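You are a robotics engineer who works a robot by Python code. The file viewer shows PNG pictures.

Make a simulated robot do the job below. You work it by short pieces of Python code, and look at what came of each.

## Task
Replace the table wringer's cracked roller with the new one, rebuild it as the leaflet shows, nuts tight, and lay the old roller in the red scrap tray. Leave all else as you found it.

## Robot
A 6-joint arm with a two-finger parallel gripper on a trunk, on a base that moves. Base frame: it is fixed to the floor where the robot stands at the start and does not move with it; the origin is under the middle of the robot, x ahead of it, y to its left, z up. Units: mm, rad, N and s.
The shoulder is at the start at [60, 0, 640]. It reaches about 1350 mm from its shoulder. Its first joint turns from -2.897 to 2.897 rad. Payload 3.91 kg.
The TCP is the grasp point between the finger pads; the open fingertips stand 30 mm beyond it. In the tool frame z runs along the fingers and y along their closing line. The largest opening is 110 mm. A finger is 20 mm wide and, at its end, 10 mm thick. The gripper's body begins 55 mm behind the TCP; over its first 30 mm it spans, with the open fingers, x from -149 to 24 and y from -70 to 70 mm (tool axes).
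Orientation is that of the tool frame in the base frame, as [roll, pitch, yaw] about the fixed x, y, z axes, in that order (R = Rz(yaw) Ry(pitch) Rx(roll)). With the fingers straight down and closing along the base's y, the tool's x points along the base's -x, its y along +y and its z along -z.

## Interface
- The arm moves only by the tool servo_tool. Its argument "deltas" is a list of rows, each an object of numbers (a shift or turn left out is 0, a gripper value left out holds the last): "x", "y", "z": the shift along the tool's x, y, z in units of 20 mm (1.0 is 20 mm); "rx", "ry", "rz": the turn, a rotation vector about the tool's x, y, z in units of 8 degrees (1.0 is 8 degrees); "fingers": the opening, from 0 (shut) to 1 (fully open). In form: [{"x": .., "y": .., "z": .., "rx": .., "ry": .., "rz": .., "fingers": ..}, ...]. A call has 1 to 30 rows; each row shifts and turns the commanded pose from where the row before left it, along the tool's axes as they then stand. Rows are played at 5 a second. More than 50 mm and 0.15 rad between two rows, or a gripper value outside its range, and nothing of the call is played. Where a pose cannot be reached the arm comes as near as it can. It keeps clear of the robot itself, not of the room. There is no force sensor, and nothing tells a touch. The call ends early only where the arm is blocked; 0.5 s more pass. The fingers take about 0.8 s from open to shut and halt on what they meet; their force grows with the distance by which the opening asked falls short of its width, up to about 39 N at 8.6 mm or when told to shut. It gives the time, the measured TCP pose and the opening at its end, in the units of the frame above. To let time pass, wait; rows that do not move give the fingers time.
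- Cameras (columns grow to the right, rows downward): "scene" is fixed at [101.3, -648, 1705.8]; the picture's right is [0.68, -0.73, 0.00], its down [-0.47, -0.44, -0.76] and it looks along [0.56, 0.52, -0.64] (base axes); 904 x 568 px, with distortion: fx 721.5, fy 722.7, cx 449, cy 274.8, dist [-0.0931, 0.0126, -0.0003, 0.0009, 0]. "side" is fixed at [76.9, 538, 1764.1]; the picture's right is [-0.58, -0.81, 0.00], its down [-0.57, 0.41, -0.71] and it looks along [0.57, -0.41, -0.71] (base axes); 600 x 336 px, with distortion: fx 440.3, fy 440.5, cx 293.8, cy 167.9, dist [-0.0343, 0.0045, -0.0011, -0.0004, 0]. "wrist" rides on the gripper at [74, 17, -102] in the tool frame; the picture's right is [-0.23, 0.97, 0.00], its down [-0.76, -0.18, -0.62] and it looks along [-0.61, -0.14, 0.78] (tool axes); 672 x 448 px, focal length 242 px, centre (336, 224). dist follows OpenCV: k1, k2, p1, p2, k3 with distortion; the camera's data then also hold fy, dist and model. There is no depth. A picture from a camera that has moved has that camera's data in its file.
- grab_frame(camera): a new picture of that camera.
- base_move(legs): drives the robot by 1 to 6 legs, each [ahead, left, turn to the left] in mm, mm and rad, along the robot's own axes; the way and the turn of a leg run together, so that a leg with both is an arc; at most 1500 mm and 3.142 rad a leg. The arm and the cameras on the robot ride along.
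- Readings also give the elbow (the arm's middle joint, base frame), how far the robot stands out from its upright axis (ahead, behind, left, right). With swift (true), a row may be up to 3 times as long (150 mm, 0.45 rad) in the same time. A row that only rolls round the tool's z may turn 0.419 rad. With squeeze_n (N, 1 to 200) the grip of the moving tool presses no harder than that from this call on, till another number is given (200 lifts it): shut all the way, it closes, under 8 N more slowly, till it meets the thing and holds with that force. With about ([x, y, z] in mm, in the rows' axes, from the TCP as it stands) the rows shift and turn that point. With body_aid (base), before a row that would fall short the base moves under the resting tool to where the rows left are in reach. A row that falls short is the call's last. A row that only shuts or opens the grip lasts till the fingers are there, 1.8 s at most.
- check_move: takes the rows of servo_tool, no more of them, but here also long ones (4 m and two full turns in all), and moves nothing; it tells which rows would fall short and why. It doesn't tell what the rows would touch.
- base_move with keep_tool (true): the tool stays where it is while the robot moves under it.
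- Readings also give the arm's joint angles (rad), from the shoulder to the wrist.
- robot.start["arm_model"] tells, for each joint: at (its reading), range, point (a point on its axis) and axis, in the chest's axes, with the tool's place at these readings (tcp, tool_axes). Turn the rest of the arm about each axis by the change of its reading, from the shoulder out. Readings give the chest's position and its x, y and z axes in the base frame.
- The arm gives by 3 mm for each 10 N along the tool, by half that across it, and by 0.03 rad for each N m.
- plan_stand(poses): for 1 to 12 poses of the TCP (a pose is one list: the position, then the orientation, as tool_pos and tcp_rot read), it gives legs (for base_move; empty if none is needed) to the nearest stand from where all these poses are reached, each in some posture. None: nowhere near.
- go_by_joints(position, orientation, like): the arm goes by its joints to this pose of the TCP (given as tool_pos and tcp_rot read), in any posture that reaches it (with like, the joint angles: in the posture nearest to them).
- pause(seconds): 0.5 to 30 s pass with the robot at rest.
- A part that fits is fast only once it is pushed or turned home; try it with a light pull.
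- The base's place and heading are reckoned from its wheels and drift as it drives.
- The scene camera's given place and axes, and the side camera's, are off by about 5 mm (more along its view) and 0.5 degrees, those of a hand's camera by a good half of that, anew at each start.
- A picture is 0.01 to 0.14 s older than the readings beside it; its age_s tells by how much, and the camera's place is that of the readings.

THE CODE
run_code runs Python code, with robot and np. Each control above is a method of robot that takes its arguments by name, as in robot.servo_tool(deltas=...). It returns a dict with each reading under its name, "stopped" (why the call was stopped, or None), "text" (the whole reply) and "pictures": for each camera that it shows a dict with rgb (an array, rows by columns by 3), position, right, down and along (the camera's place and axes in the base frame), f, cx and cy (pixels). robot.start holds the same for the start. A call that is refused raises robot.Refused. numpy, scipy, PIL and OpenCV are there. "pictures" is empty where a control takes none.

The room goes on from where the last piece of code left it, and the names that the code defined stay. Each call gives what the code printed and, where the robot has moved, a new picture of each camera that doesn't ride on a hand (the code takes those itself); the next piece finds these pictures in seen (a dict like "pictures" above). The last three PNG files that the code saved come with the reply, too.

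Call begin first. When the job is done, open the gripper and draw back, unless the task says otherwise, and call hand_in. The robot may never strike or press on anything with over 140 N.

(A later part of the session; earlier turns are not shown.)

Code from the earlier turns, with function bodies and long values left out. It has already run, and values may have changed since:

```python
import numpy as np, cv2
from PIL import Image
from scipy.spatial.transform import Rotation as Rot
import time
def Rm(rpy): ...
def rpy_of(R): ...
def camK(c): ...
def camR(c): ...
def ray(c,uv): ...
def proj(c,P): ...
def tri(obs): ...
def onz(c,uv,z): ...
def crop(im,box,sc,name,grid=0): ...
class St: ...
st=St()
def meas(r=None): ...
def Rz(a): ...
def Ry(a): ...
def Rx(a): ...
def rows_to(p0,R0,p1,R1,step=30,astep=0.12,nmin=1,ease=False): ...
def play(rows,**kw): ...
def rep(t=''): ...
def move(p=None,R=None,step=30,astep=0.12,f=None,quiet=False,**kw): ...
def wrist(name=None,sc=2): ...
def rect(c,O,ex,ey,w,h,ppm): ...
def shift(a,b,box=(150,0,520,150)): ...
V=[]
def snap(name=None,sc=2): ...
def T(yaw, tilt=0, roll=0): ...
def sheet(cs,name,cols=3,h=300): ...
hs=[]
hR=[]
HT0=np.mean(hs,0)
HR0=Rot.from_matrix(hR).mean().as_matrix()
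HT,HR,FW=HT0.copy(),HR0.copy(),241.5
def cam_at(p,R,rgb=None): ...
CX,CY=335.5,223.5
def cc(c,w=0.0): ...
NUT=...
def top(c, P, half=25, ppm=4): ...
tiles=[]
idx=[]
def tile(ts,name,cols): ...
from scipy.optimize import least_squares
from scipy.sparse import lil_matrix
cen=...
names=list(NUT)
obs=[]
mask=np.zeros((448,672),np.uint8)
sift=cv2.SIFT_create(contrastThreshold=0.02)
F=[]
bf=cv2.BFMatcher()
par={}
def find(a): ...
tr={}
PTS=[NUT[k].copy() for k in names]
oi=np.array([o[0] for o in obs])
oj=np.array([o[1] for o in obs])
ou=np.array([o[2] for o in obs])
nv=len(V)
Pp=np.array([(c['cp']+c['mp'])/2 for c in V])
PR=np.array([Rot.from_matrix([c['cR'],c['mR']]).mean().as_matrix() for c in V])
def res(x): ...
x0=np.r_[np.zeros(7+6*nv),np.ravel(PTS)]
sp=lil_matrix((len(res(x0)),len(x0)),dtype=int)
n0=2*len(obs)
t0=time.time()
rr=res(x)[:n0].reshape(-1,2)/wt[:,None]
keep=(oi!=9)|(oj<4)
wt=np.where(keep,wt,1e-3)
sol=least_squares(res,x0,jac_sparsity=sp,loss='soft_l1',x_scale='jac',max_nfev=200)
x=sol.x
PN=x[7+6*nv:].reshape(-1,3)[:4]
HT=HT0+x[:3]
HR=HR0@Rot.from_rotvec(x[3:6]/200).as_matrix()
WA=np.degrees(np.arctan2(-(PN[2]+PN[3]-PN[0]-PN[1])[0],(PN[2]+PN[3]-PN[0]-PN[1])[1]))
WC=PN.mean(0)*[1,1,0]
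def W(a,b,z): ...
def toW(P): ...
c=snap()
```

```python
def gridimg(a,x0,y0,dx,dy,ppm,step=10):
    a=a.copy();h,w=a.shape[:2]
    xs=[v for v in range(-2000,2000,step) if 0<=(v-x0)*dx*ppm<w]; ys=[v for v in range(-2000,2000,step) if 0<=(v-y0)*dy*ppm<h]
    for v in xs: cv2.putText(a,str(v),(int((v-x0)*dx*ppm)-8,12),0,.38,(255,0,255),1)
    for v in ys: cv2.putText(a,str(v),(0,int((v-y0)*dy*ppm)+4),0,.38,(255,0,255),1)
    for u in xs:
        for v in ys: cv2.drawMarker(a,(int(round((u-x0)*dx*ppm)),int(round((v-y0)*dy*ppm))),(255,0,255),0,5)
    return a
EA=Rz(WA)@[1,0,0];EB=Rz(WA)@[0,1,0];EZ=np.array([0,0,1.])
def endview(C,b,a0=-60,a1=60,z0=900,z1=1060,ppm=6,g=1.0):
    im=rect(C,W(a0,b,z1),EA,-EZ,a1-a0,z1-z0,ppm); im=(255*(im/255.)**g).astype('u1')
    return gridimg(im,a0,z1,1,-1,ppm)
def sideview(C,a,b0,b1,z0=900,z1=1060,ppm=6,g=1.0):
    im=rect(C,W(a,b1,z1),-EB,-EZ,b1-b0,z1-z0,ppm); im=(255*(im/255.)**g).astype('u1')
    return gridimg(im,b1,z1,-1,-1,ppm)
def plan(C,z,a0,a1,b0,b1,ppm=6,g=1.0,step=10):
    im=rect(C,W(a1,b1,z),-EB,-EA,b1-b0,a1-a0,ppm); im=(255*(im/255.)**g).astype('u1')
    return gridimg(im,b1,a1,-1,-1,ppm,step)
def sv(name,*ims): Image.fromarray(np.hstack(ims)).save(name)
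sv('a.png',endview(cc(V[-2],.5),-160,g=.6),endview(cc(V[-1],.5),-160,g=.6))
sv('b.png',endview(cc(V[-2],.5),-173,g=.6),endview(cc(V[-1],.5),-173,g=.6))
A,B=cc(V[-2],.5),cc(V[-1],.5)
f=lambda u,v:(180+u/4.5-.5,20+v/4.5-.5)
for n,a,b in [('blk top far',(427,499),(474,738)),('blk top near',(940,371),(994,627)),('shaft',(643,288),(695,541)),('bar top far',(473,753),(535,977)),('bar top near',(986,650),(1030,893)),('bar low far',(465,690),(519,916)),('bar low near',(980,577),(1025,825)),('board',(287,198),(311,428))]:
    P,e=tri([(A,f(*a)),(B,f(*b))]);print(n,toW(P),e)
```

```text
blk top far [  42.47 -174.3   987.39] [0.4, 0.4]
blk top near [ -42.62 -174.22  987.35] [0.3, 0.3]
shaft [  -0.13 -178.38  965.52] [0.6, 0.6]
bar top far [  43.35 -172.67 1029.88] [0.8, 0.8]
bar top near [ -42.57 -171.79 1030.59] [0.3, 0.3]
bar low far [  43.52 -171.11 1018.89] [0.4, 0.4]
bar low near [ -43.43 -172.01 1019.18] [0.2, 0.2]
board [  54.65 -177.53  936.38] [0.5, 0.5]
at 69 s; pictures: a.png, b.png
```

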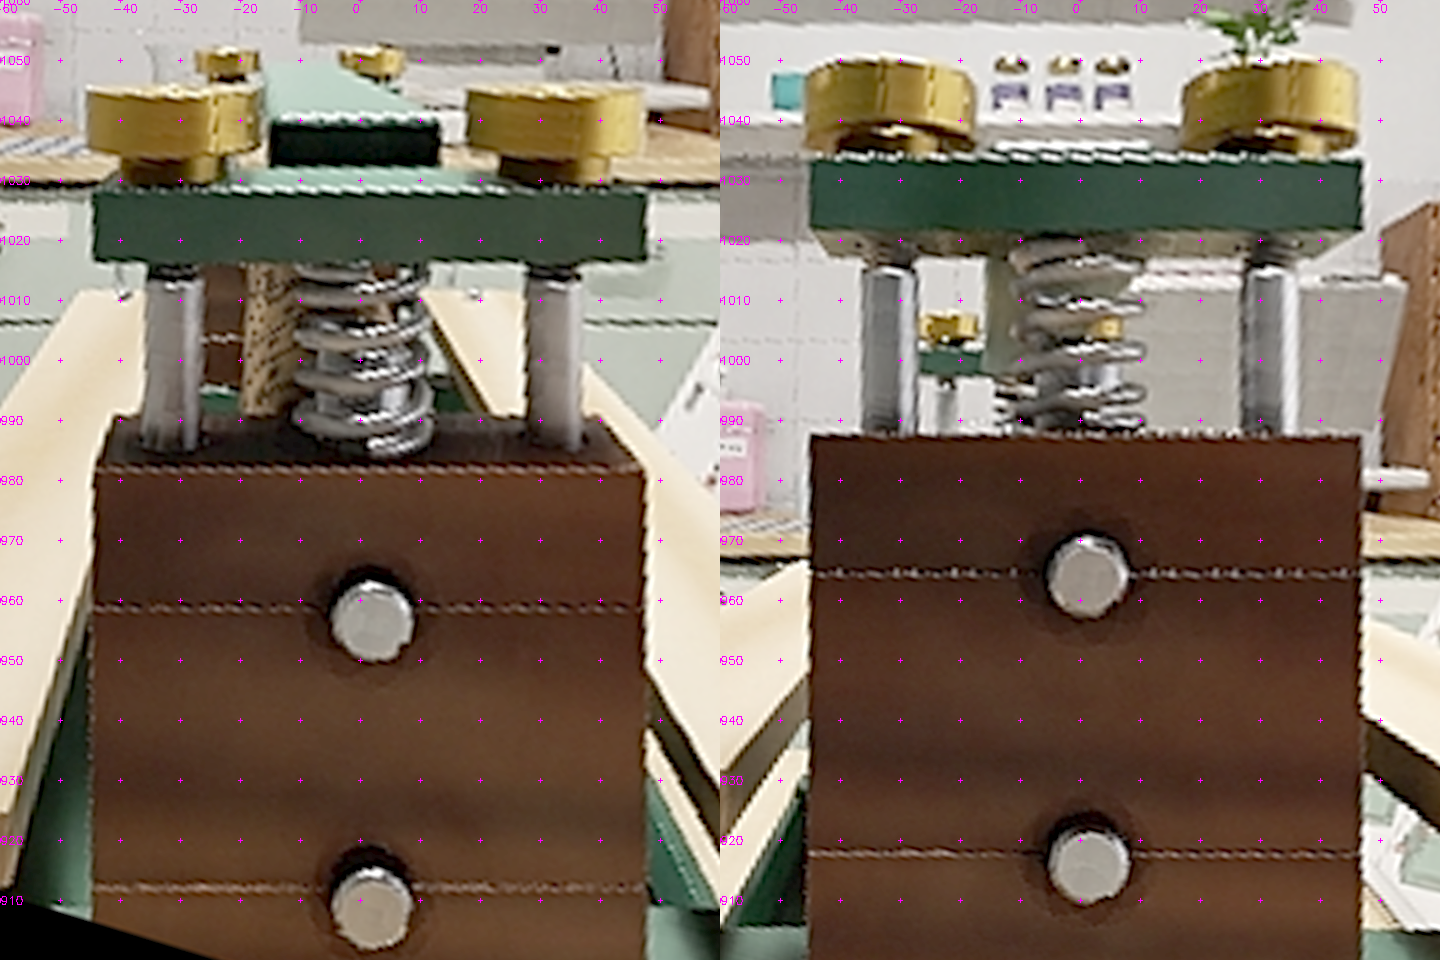

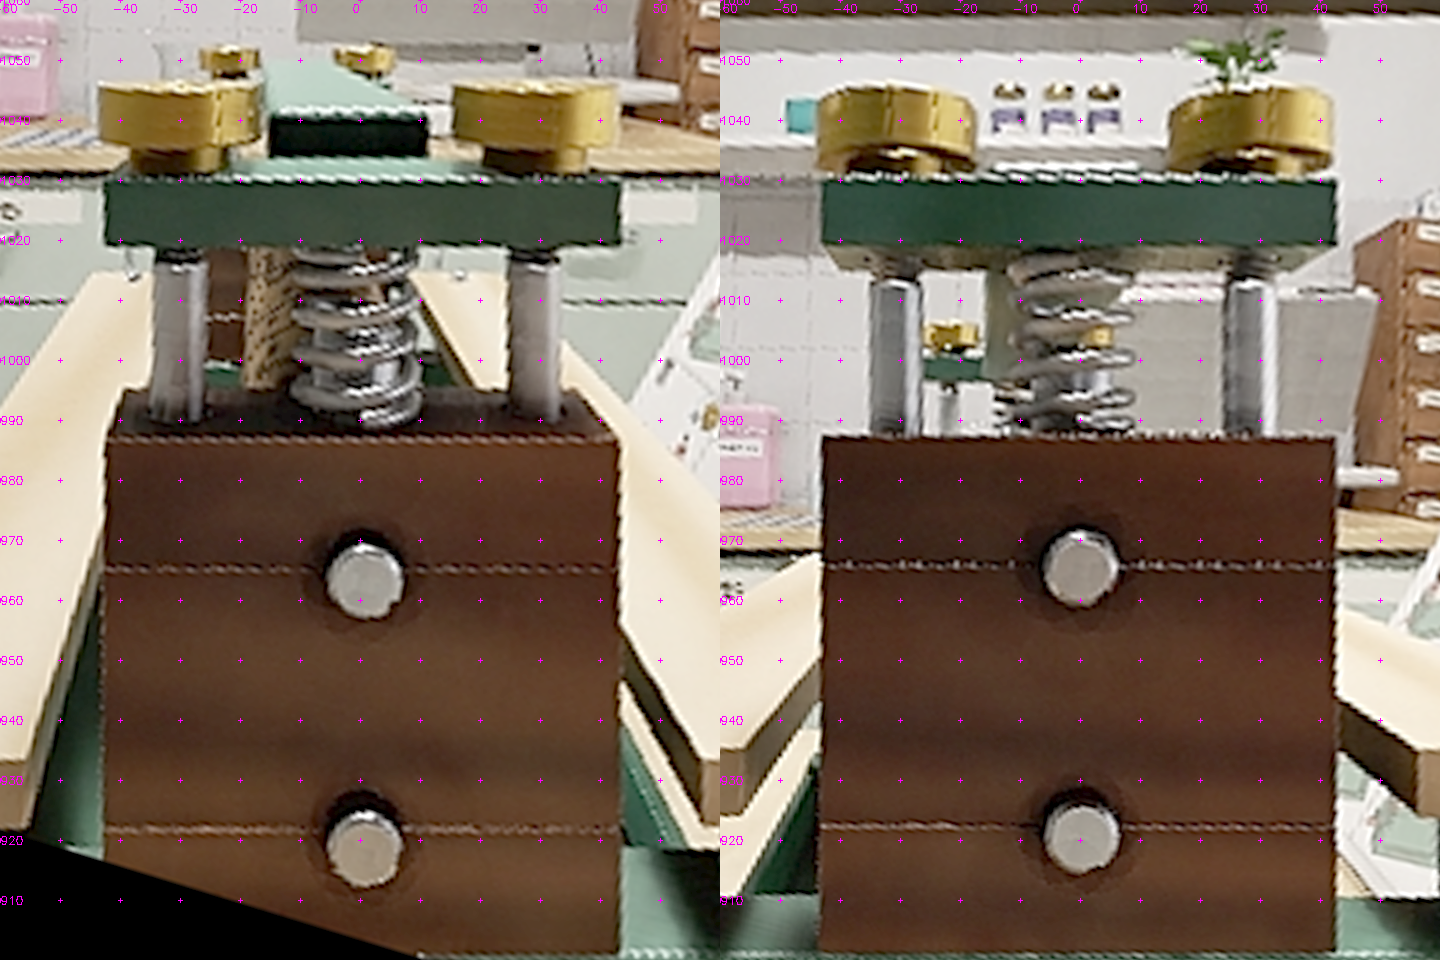

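```python
def grip(w,n=0,**kw):
    rows=[{'fingers':w/110}]+[{} if False else {'x':0.0} for _ in range(n)]
    play(rows,**kw); return st.r['opening']
def wait(t=0.5): st.r=robot.pause(seconds=t)
move(W(0,-235,1130),T(WA+90,40),step=20)
move(W(-32,-160,1130),T(WA+90))
print(grip(0)); wait(); cF0=snap()
print(grip(28)); wait(); cF1=snap()
def toolview(c,ztool,half=40,ppm=8,g=.6):
    C=cam_at(np.zeros(3),np.eye(3),c['rgb'])
    im=rect(C,np.array([half,-half,ztool]),np.array([0,1.,0]),np.array([-1.,0,0]),2*half,2*half,ppm); im=(255*(im/255.)**g).astype('u1')
    return gridimg(im,-half,half,1,-1,ppm)
sv('a.png',toolview(cF0,30),toolview(cF1,30))
sv('b.png',crop(cF0['rgb'],(260,120,420,290),4.5,None,20),crop(cF1['rgb'],(260,120,420,290),4.5,None,20))
```

```text
t 70.9 pos [ 629.7  -70.5 1128.5] rpy [-3.133, 0.702, -1.486] open 109.9 err [-1.53 -0.41 -1.5 ] aerr [ 0.25 -0.36 -0.21] j [0.337, 0.03, 0.0, 1.522, 0.663, 1.845, -1.888]
 t 73.1 pos [ 593.3    4.6 1129.4] rpy [-3.138, -0.001, -1.49] open 109.9 err [ 0.17  2.6  -0.6 ] aerr [-0.04 -0.21 -0.12] j [-0.007, -0.096, 0.0, 1.564, 0.0, 1.669, -1.646]
0.2
28.1
at 76 s; pictures: scene, side, a.png, b.png
```

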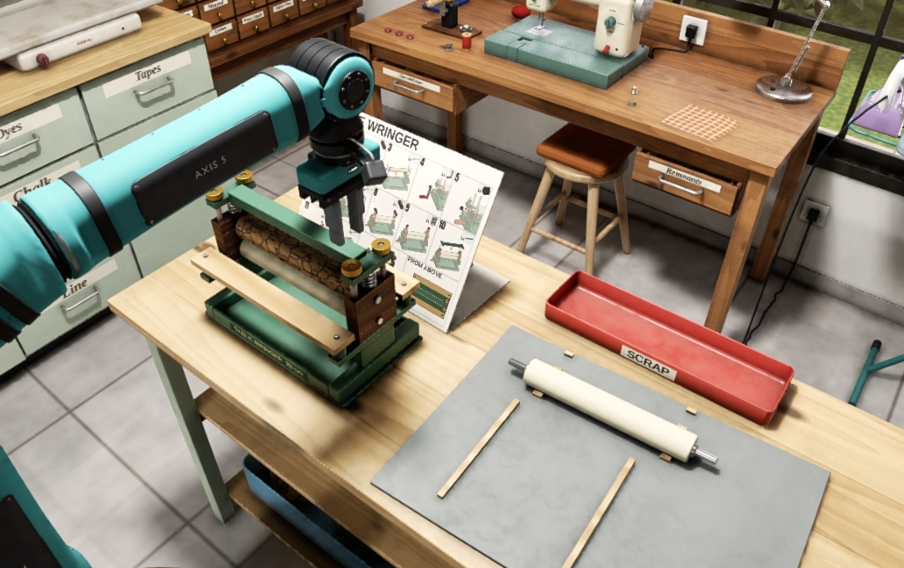

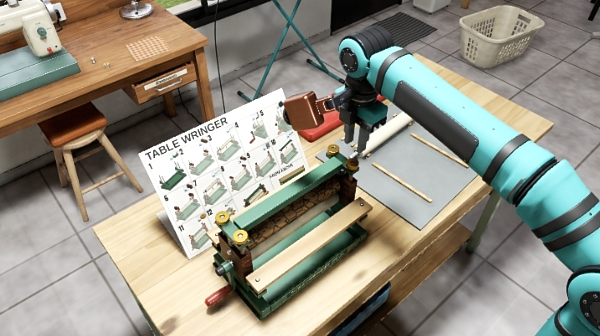

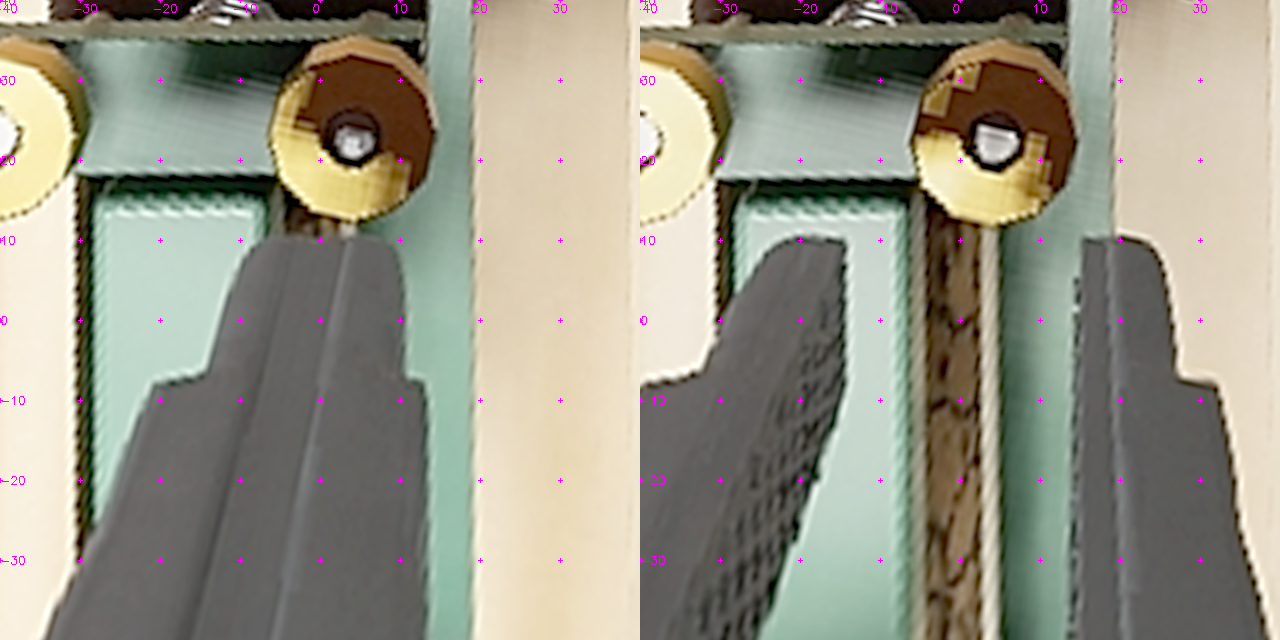

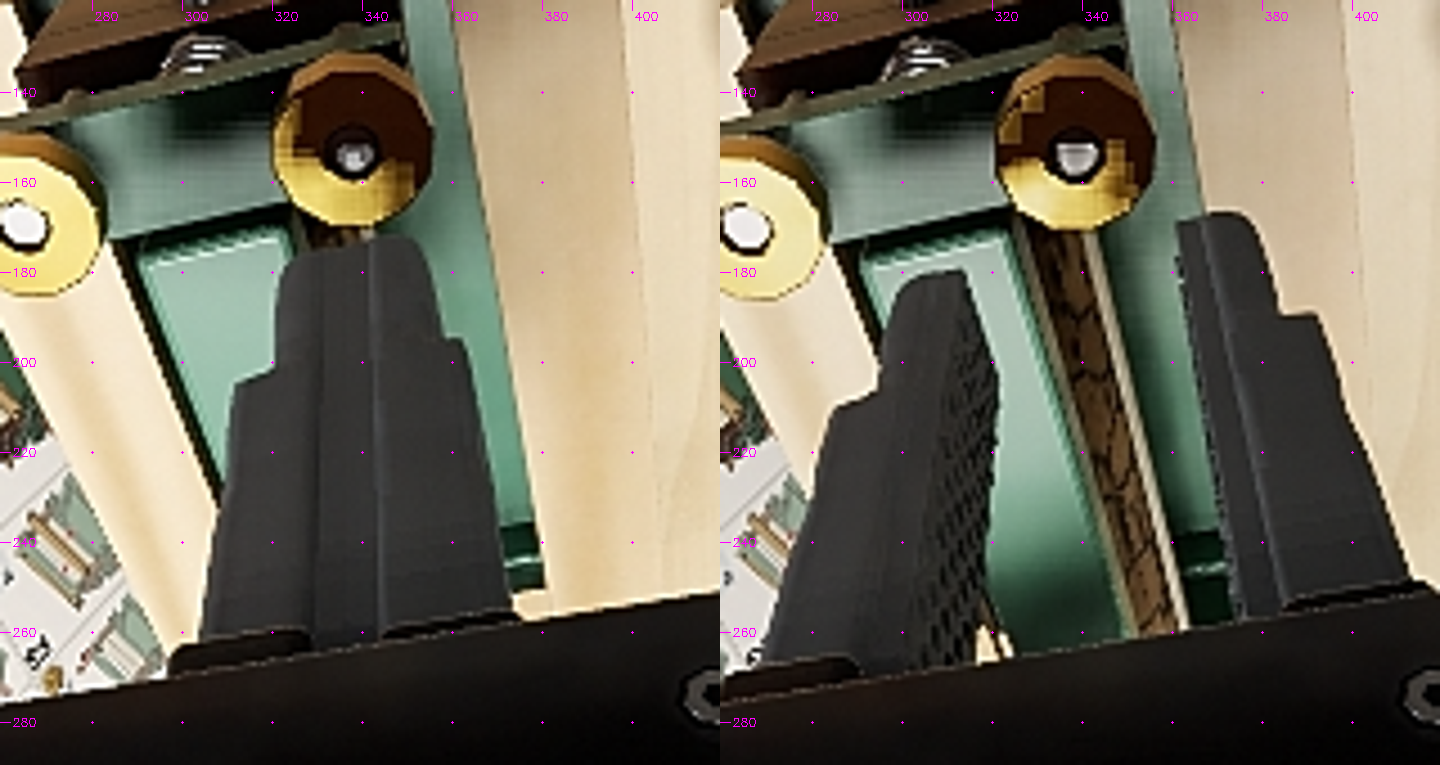

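```python
ROD={'NR':(-32,-160),'FR':(32,-160),'NL':(-32,160),'FL':(32,160)}
def TW(psi,tilt=0): return T(WA+psi,tilt)
def nutview(c,z=20,g=.6): return toolview(c,z,30,8,g)
grip(40)
move(W(-32,-160,1095),TW(15)); 
move(W(-32,-160,1064.5),step=10); wait(); c1=snap()
print(grip(0,2)); rep(); c2=snap()
ims=[nutview(c1),nutview(c2)]
for psi in (30,45,75):
    move(R=TW(psi),astep=0.06); c=snap(); ims.append(nutview(c))
tile(ims,'a.png',3)
```

```text
t 78.9 pos [ 591.3    1.8 1095.5] rpy [3.139, 0.001, -2.8] open 39.9 err [-1.83 -0.2   0.5 ] aerr [ 0.16 -0.   -0.18] j [-0.002, -0.106, 0.0, 1.639, 0.003, 1.604, -0.34]
 t 80.2 pos [ 593.3    1.8 1062.9] rpy [3.14, 0.001, -2.798] open 39.9 err [ 0.17 -0.2  -1.6 ] aerr [ 0.11 -0.02 -0.07] j [-0.003, -0.11, 0.0, 1.698, 0.002, 1.548, -0.34]
27.8
 t 81.6 pos [ 592.7    1.1 1063.5] rpy [3.14, 0.001, -2.798] open 27.8 err [-0.43 -0.9  -1.  ] aerr [ 0.11 -0.02 -0.07] j [-0.003, -0.11, 0.0, 1.698, 0.002, 1.548, -0.342]
 t 83.2 pos [ 592.5    0.8 1063.5] rpy [-3.14, 0.001, -2.541] open 27.0 err [-0.63 -1.2  -1.  ] aerr [-0.04 -0.1  -0.34] j [-0.003, -0.108, 0.0, 1.698, -0.002, 1.548, -0.599]
 t 84.5 pos [ 594.     1.1 1062.8] rpy [-3.141, 0.0, -2.278] open 26.8 err [ 0.87 -0.9  -1.7 ] aerr [-0.02 -0.03 -0.27] j [-0.003, -0.11, 0.0, 1.698, 0.0, 1.55, -0.86]
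 t 86.6 pos [ 594.5    0.9 1062.9] rpy [3.139, -0.001, -1.756] open 26.8 err [ 1.37 -1.1  -1.6 ] aerr [-0.03  0.16 -0.36] j [-0.002, -0.108, 0.0, 1.696, 0.0, 1.552, -1.382]
at 87 s; pictures: scene, side, a.png
```

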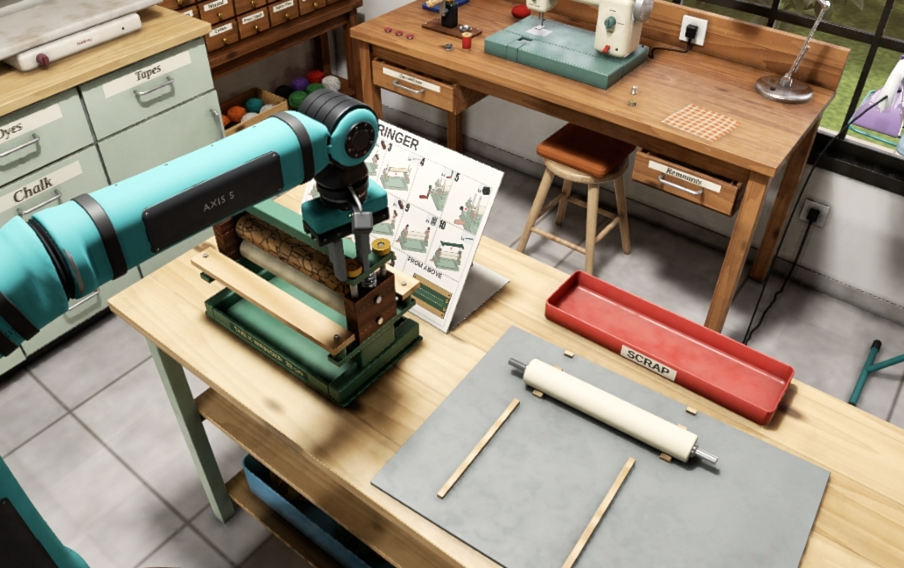

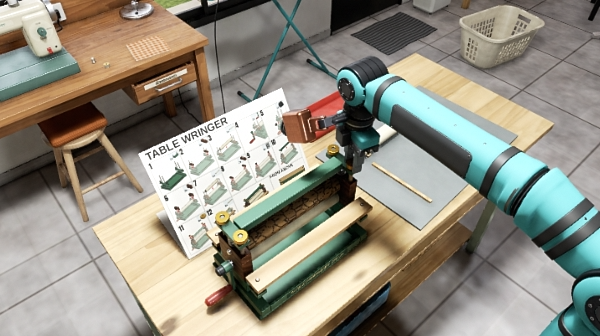

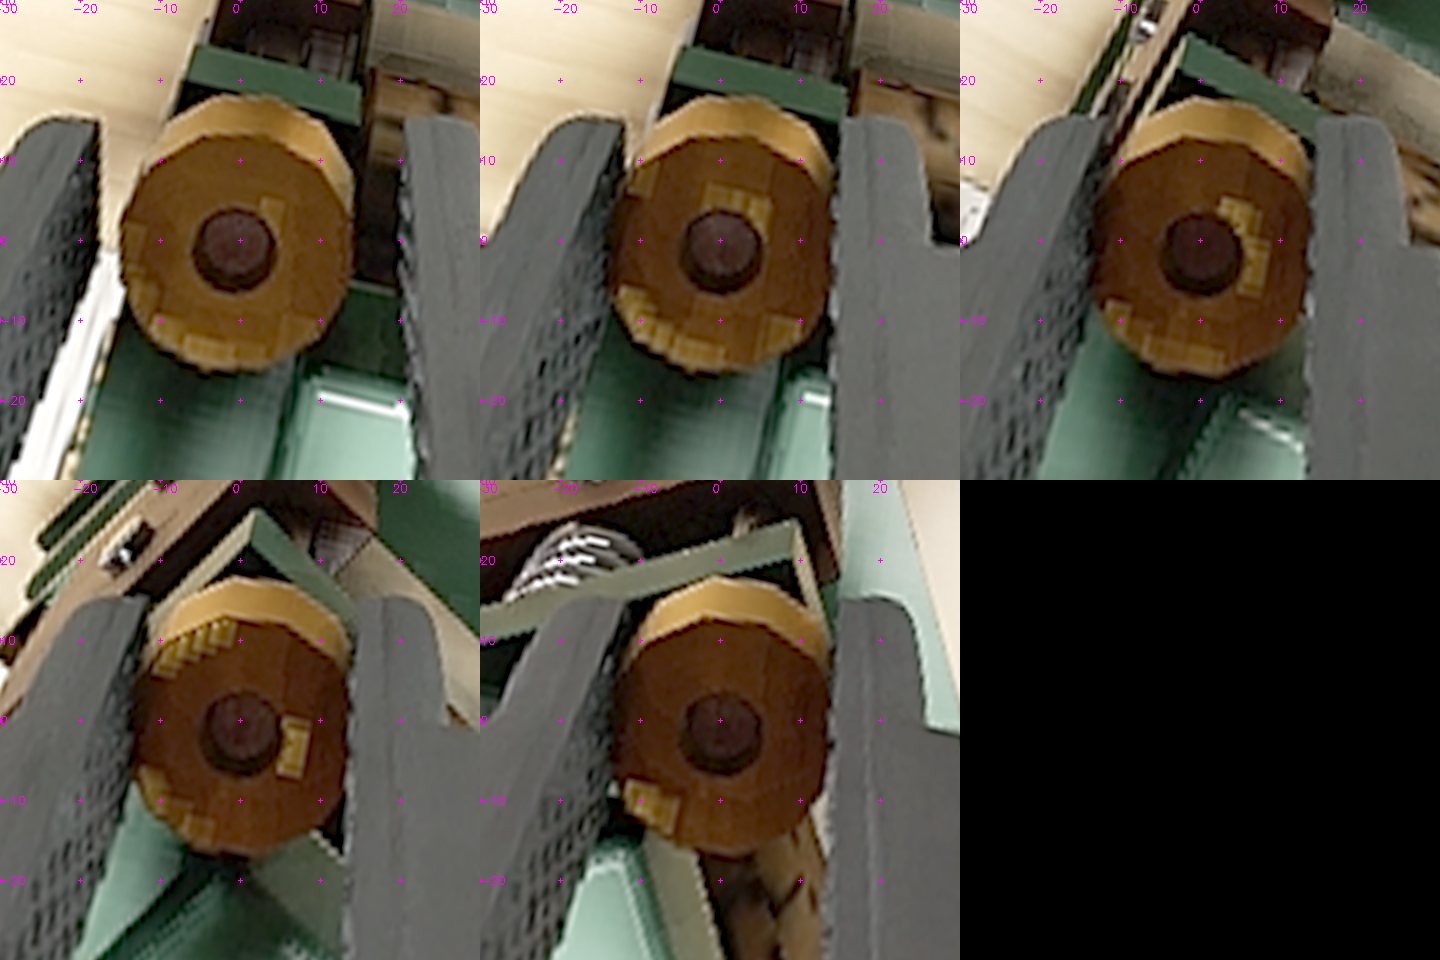

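```python
def spin(psi,z=None,rate=0.3,**kw):
    # pure roll about tool z to yaw psi (unwrapped), optional z change
    cur=st.psi; d=np.radians(psi-cur); n=int(max(1,np.ceil(abs(d)/rate)))
    dz=0 if z is None else z-st.p[2]
    if dz!=0: n=int(max(n,np.ceil(abs(d)/0.145)))
    rows=[dict(rz=float(-d/n/np.radians(8)),z=float(-dz/n/20)) if dz else dict(rz=float(-d/n/np.radians(8))) for _ in range(n)]
    st.R=Rz(psi-cur)@st.R; st.psi=psi; st.p=st.p+[0,0,dz]
    return play(rows,**kw)
st.psi=75
grip(38); move(W(-32,-160,1071.5),step=10); wait(); c1=snap()
spin(-135); rep(); wait(); c2=snap()
print(grip(0,1)); c3=snap()
spin(135,z=1073); rep(); c4=snap()
grip(38); move(W(-32,-160,1071.5)); spin(75); wait(); c5=snap(); rep()
tile([nutview(c,26) for c in (c1,c2,c3,c4,c5)],'a.png',3)
```

```text
t 87.7 pos [ 591.8    2.  1070.1] rpy [3.139, -0.001, -1.756] open 38.1 err [-1.33  0.   -1.4 ] aerr [-0.03  0.16 -0.36] j [-0.005, -0.108, 0.0, 1.684, 0.0, 1.564, -1.382]
 t 91.5 pos [ 593.5    2.6 1071.1] rpy [3.141, -0.004, 0.864] open 38.1 err [ 0.37  0.6  -0.4 ] aerr [ 0.15 -0.17 -0.25] j [-0.002, -0.11, 0.0, 1.686, 0.002, 1.562, 2.279]
28.3
 t 100.2 pos [ 592.5    2.1 1072.4] rpy [-3.133, -0.004, -0.706] open 27.0 err [-0.63  0.1  -0.6 ] aerr [ 0.23 -0.49 -0.2 ] j [-0.002, -0.112, 0.0, 1.684, 0.003, 1.559, -2.435]
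 t 101.2 pos [ 592.     1.8 1070.5] rpy [-3.136, -0.004, -0.703] open 37.8 err [-1.13 -0.2  -1.  ] aerr [ 0.1  -0.38 -0.03] j [-0.002, -0.112, 0.0, 1.686, 0.003, 1.557, -2.436]
 t 103.0 pos [ 591.6    2.  1068.5] rpy [-3.139, 0.0, -1.749] open 38.0 err [-1.53  0.   -3.  ] aerr [-0.03 -0.15  0.04] j [-0.003, -0.11, 0.0, 1.691, -0.002, 1.557, -1.386]
at 103 s; pictures: scene, side, a.png
```

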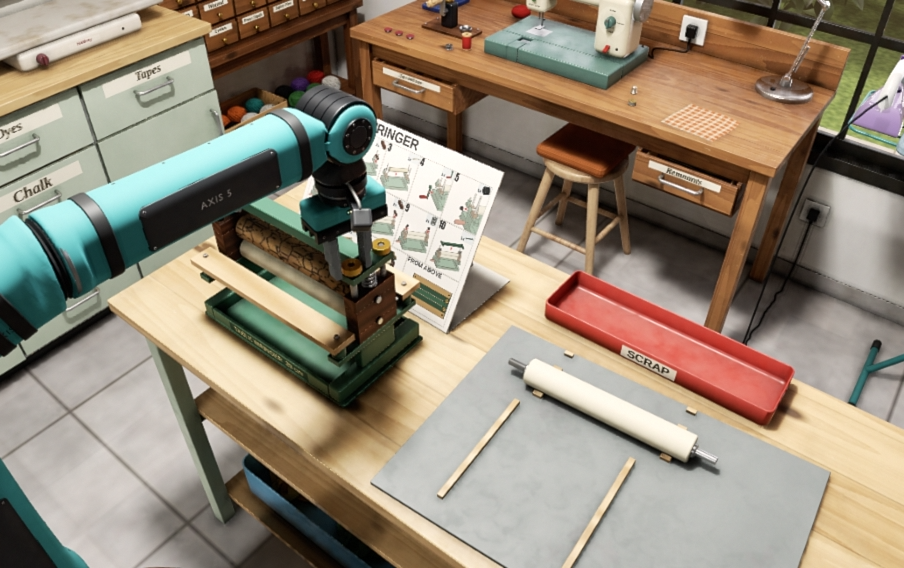

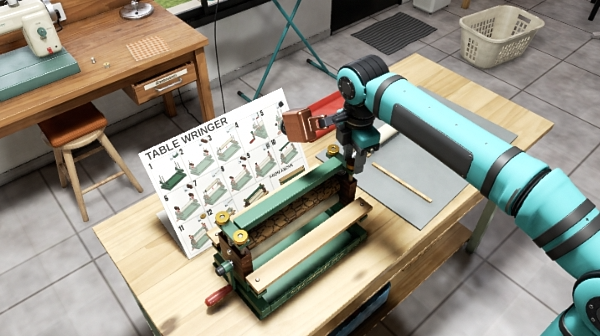

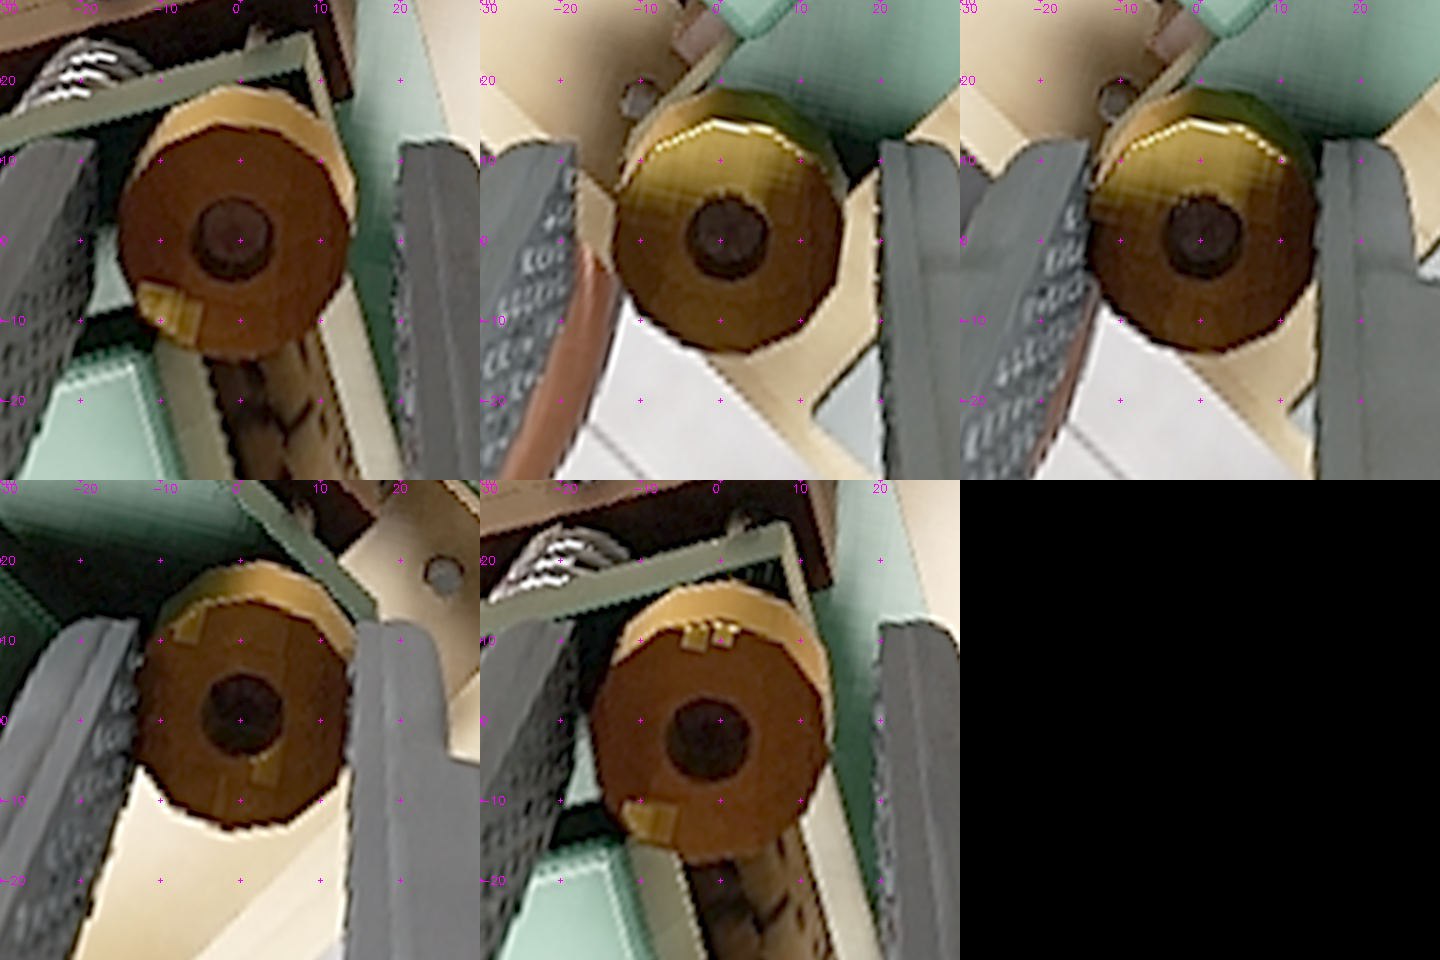

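```python
move(W(-32,-160,1085)); move(W(-32,-160,1072),step=10)
spin(-135); rep(); print(grip(0,1)); c3=snap()
spin(135,z=1074.5); rep(); c4=snap()
grip(40); c5=snap()
move(W(-32,-160,1120)); spin(90)
def look_end(side=-1,z=1058,tilt=55):
    psi=90 if side<0 else -90
    move(W(0,side*225,1125),TW(psi,30),quiet=True); move(W(0,side*215,z),TW(psi,tilt),step=20,quiet=True); wait(); c=snap(); rep()
    move(W(0,side*225,1125),TW(psi,30),quiet=True); move(W(0,side*180,1130),TW(psi),quiet=True); st.psi=psi
    return c
c=look_end()
sv('a.png',endview(cc(c,.5),-160,z0=980,ppm=10,g=.6))
tile([nutview(c,26) for c in (c3,c4,c5)],'b.png',3)
```

```text
t 103.7 pos [ 591.7    1.9 1081.8] rpy [-3.139, 0.0, -1.749] open 38.0 err [-1.43 -0.1  -3.2 ] aerr [-0.03 -0.15  0.04] j [-0.003, -0.108, 0.0, 1.663, -0.002, 1.581, -1.386]
 t 104.4 pos [ 592.5    3.3 1069.8] rpy [-3.14, 0.0, -1.749] open 38.0 err [-0.63  1.3  -2.2 ] aerr [-0.02 -0.09  0.04] j [-0.003, -0.11, 0.0, 1.688, -0.002, 1.559, -1.386]
 t 107.4 pos [ 592.5    3.2 1069.5] rpy [3.136, -0.002, 0.863] open 38.0 err [-0.63  1.2  -2.5 ] aerr [-0.12 -0.32 -0.31] j [-0.005, -0.112, 0.0, 1.689, -0.002, 1.557, 2.283]
26.8
 t 115.5 pos [ 591.9    3.  1071.6] rpy [-3.135, 0.001, -0.711] open 26.8 err [-1.23  1.   -2.9 ] aerr [ 0.32 -0.2  -0.49] j [-0.003, -0.11, 0.0, 1.682, 0.005, 1.562, -2.428]
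 t 117.1 pos [ 591.4    3.1 1117.3] rpy [-3.135, 0.001, -0.709] open 39.8 err [-1.73  1.1  -2.7 ] aerr [ 0.32 -0.2  -0.37] j [-0.002, -0.101, 0.0, 1.59, 0.005, 1.649, -2.429]
 t 122.3 pos [ 630.1  -51.4 1057. ] rpy [-3.139, 0.963, -1.492] open 39.8 err [ 0.52 -1.24 -1.  ] aerr [ 0.18 -0.07 -0.36] j [0.358, 0.042, 0.0, 1.709, 0.873, 1.808, -1.981]
at 126 s; pictures: scene, side, a.png, b.png
```

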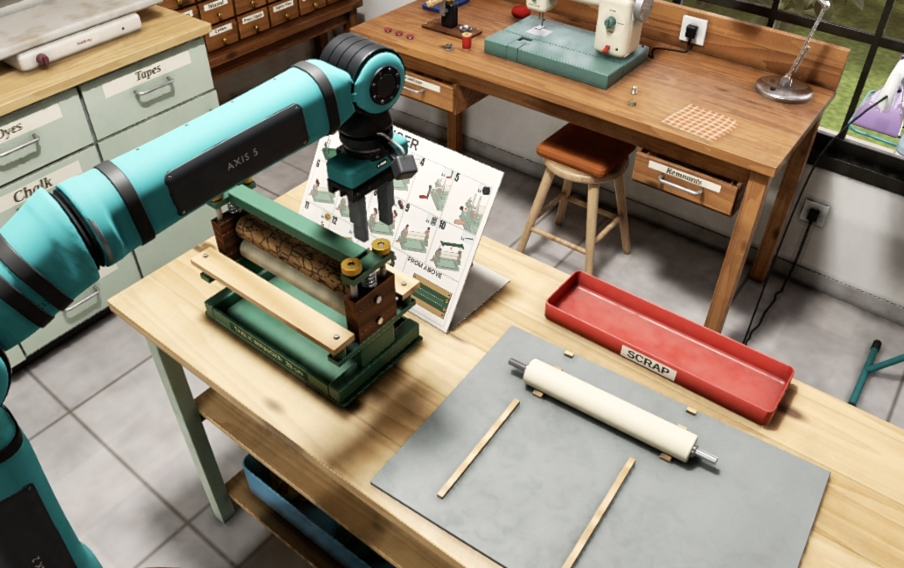

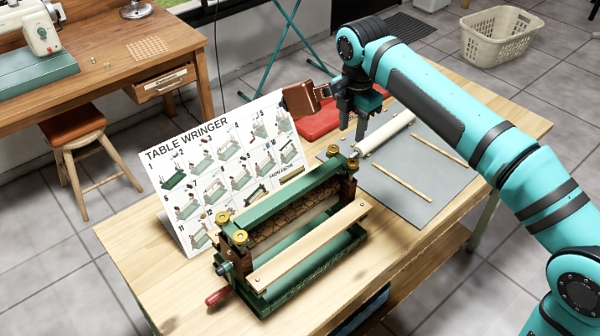

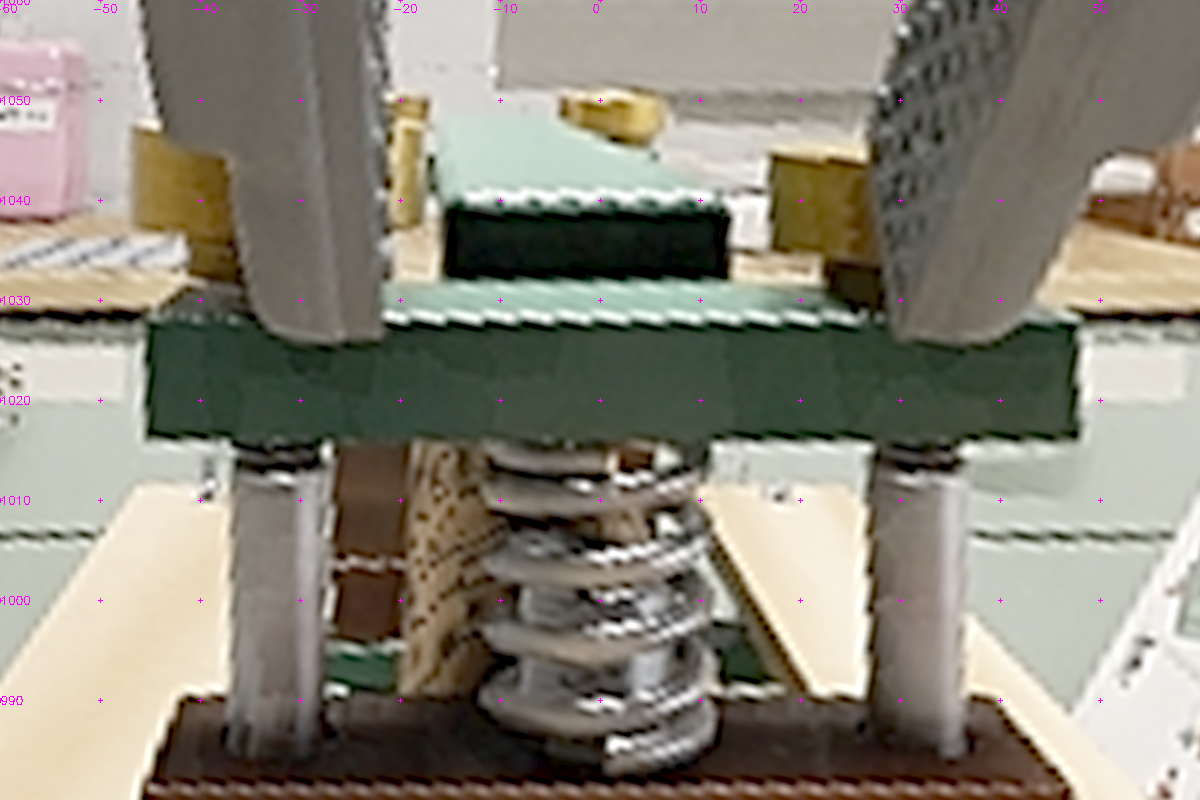

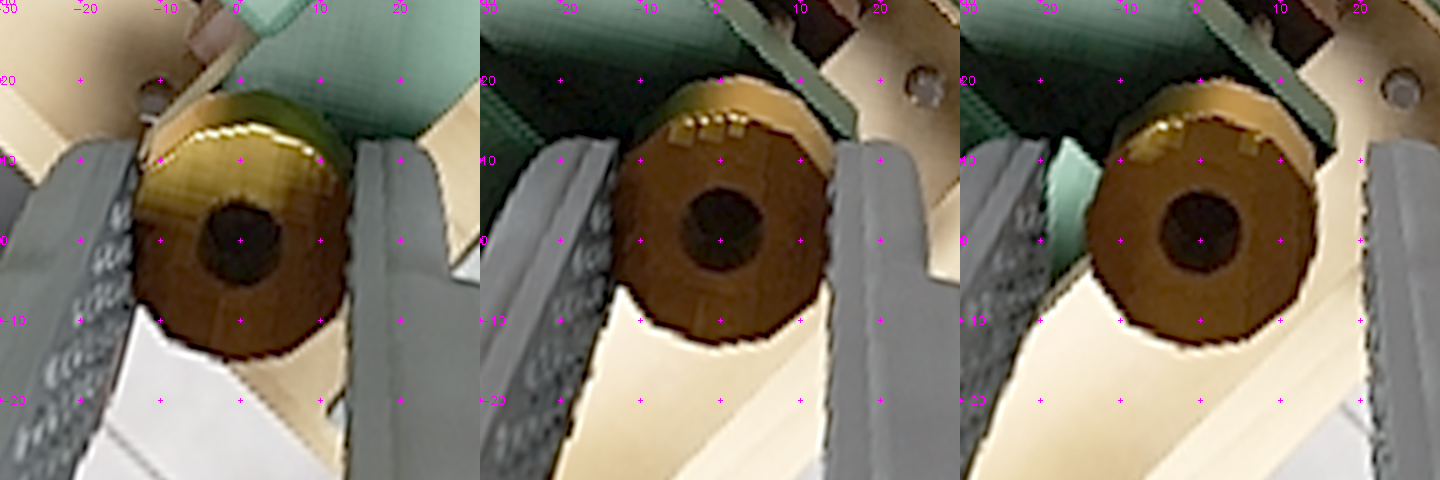

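```python
def errs():
    p,R=meas(); return np.r_[p-st.p,np.degrees(Rot.from_matrix(R@st.R.T).as_rotvec())]
for i in range(3):
    play([{'x':0.0}]); print('zero',errs())
for i in range(8):
    move(st.p+[0,0,(-1)**i*1.0],quiet=True); print(errs(),st.r['joint angles'])
for i in range(6):
    move(st.p+[0,0,(-1)**i*4.0],quiet=True); print(errs(),st.r['joint angles'])
```

```text
zero [-0.88 -1.32  0.3   0.08 -0.31 -0.18]
zero [-0.88 -1.22  0.3   0.08 -0.31 -0.18]
zero [-0.88 -1.32  0.2   0.08 -0.31 -0.18]
[-0.88 -1.32 -0.7   0.08 -0.31 -0.18] [0.03, -0.04, 0.0, 1.506, 0.003, 1.669, -1.681]
[-0.28 -0.62 -1.4   0.08 -0.31 -0.18] [0.03, -0.042, 0.0, 1.508, 0.003, 1.667, -1.681]
[-1.88 -0.52 -0.8   0.08 -0.31 -0.18] [0.03, -0.04, 0.0, 1.508, 0.003, 1.667, -1.679]
[-1.98 -0.52  0.2   0.08 -0.31 -0.18] [0.03, -0.04, 0.0, 1.508, 0.003, 1.667, -1.679]
[-2.18 -0.52 -0.9   0.08 -0.31 -0.18] [0.03, -0.042, 0.0, 1.508, 0.003, 1.667, -1.679]
[-0.58 -2.02 -1.8   0.08 -0.31 -0.18] [0.03, -0.04, 0.0, 1.51, 0.003, 1.665, -1.681]
[-0.38 -1.42 -1.1   0.08 -0.31 -0.18] [0.031, -0.04, 0.0, 1.508, 0.003, 1.667, -1.681]
[-0.38 -1.42 -0.1   0.08 -0.31 -0.18] [0.031, -0.04, 0.0, 1.508, 0.003, 1.667, -1.681]
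[-0.98  0.38 -2.1   0.08 -0.31 -0.18] [0.031, -0.04, 0.0, 1.503, 0.003, 1.672, -1.681]
[-1.48 -1.02 -1.4   0.08 -0.31 -0.18] [0.031, -0.042, 0.0, 1.511, 0.003, 1.663, -1.681]
[-1.98 -0.72 -1.3   0.08 -0.31 -0.18] [0.03, -0.04, 0.0, 1.503, 0.003, 1.672, -1.679]
[ 0.42  0.08 -2.1   0.08 -0.31 -0.18] [0.03, -0.042, 0.0, 1.511, 0.003, 1.663, -1.679]
[-3.08  0.98 -2.8   0.08 -0.31 -0.18] [0.03, -0.042, 0.0, 1.503, 0.003, 1.672, -1.679]
[-0.78 -0.62 -0.9   0.08 -0.31 -0.18] [0.03, -0.042, 0.0, 1.51, 0.003, 1.665, -1.679]
at 133 s; pictures: scene, side
```

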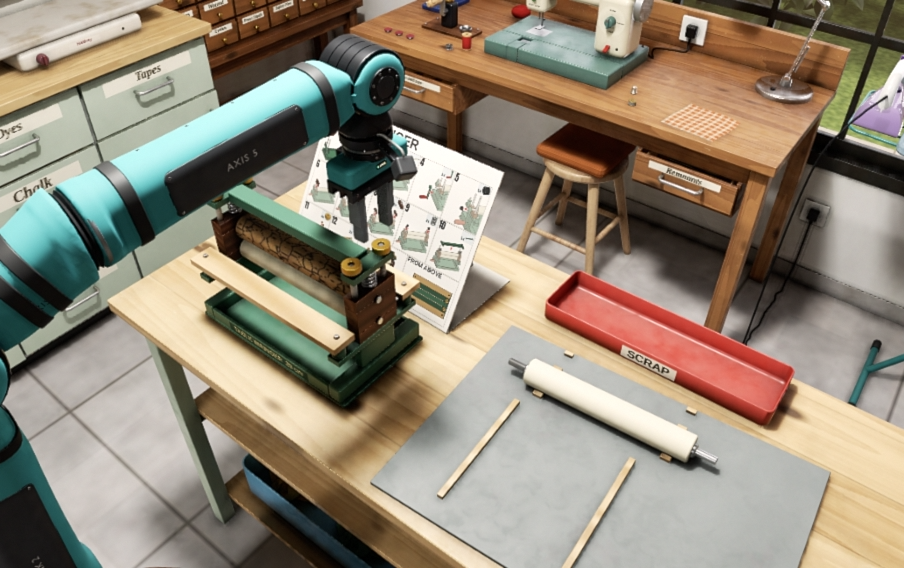

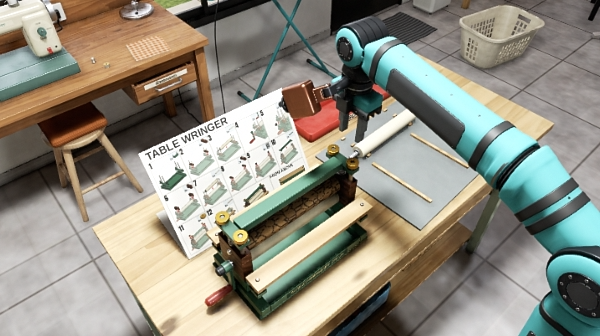

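```python
def sync(n=8,amp=2.0,ang=1.5,verbose=True):
    p0,R0=st.p.copy(),st.R.copy();E=[]
    for i in range(n):
        k=(i+1)%2
        move(p0+[0,0,amp*k],Rz(ang*k)@R0,quiet=True);E.append(errs())
    e=np.mean(E,0)
    if verbose: print('sync',e,'sd',np.std(E,0))
    st.p=st.p+e[:3];st.R=Rot.from_rotvec(np.radians(e[3:])).as_matrix()@st.R
    move(p0,R0,quiet=True)
    return e
sync(16); sync(10)
move(W(-32,-160,1100),TW(90)); st.psi=90; spin(-135); move(W(-32,-160,1071),step=10)
pics=[]
def stroke_off(z,p0=-135,p1=135,pitch=1.4,pull=3):
    a,b,_=toW(st.p)
    if st.psi!=p0: spin(p0,rate=0.4)
    move(W(a,b,z),quiet=True)
    o=grip(0,1)
    spin(p1,rate=0.3); e1=errs(); ca=snap()
    move(W(a,b,z+pitch*(p1-p0)/360+pull),quiet=True); e2=errs(); cb=snap()
    print('stroke z',round(z,1),'open',o,st.r['opening'],'err',e1[:3],'pull err',e2[:3])
    return ca,cb
z=1071
for i in range(3):
    ca,cb=stroke_off(z); pics+= [ca,cb]; z+=1.05
    move(W(-32,-160,z),quiet=True); grip(38)
tile([nutview(c,24) for c in pics[0::2]+pics[1::2]],'a.png',3)
```

```text
sync [-1.15 -0.15 -1.71  0.04 -0.11 -0.13] sd [0.79 0.63 0.99 0.2  0.14 0.16]
sync [-0.11  0.29  0.31  0.03 -0.03 -0.04] sd [0.66 0.66 0.72 0.23 0.1  0.15]
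 t 150.3 pos [ 595.     2.4 1100.4] rpy [3.14, -0.005, -1.487] open 39.8 err [1.87 0.4  0.4 ] aerr [-0.29  0.07  0.05] j [-0.003, -0.099, 0.0, 1.623, -0.003, 1.618, -1.651]
 t 154.6 pos [ 591.5    2.6 1070.2] rpy [3.139, 0.0, 0.868] open 39.8 err [-1.63  0.6  -0.8 ] aerr [-0.1  -0.11 -0.02] j [-0.005, -0.11, 0.0, 1.688, 0.0, 1.56, 2.279]
stroke z 1071 open 27.0 27.0 err [-1.53  1.6   1.  ] pull err [-1.43  1.7  -2.95]
stroke z 1072.0 open 26.9 26.9 err [0.67 0.3  1.75] pull err [ 0.77  0.3  -2.3 ]
stroke z 1073.1 open 27.1 27.1 err [0.17 0.5  0.7 ] pull err [ 0.27  0.5  -3.35]
at 180 s; pictures: scene, side, a.png
```

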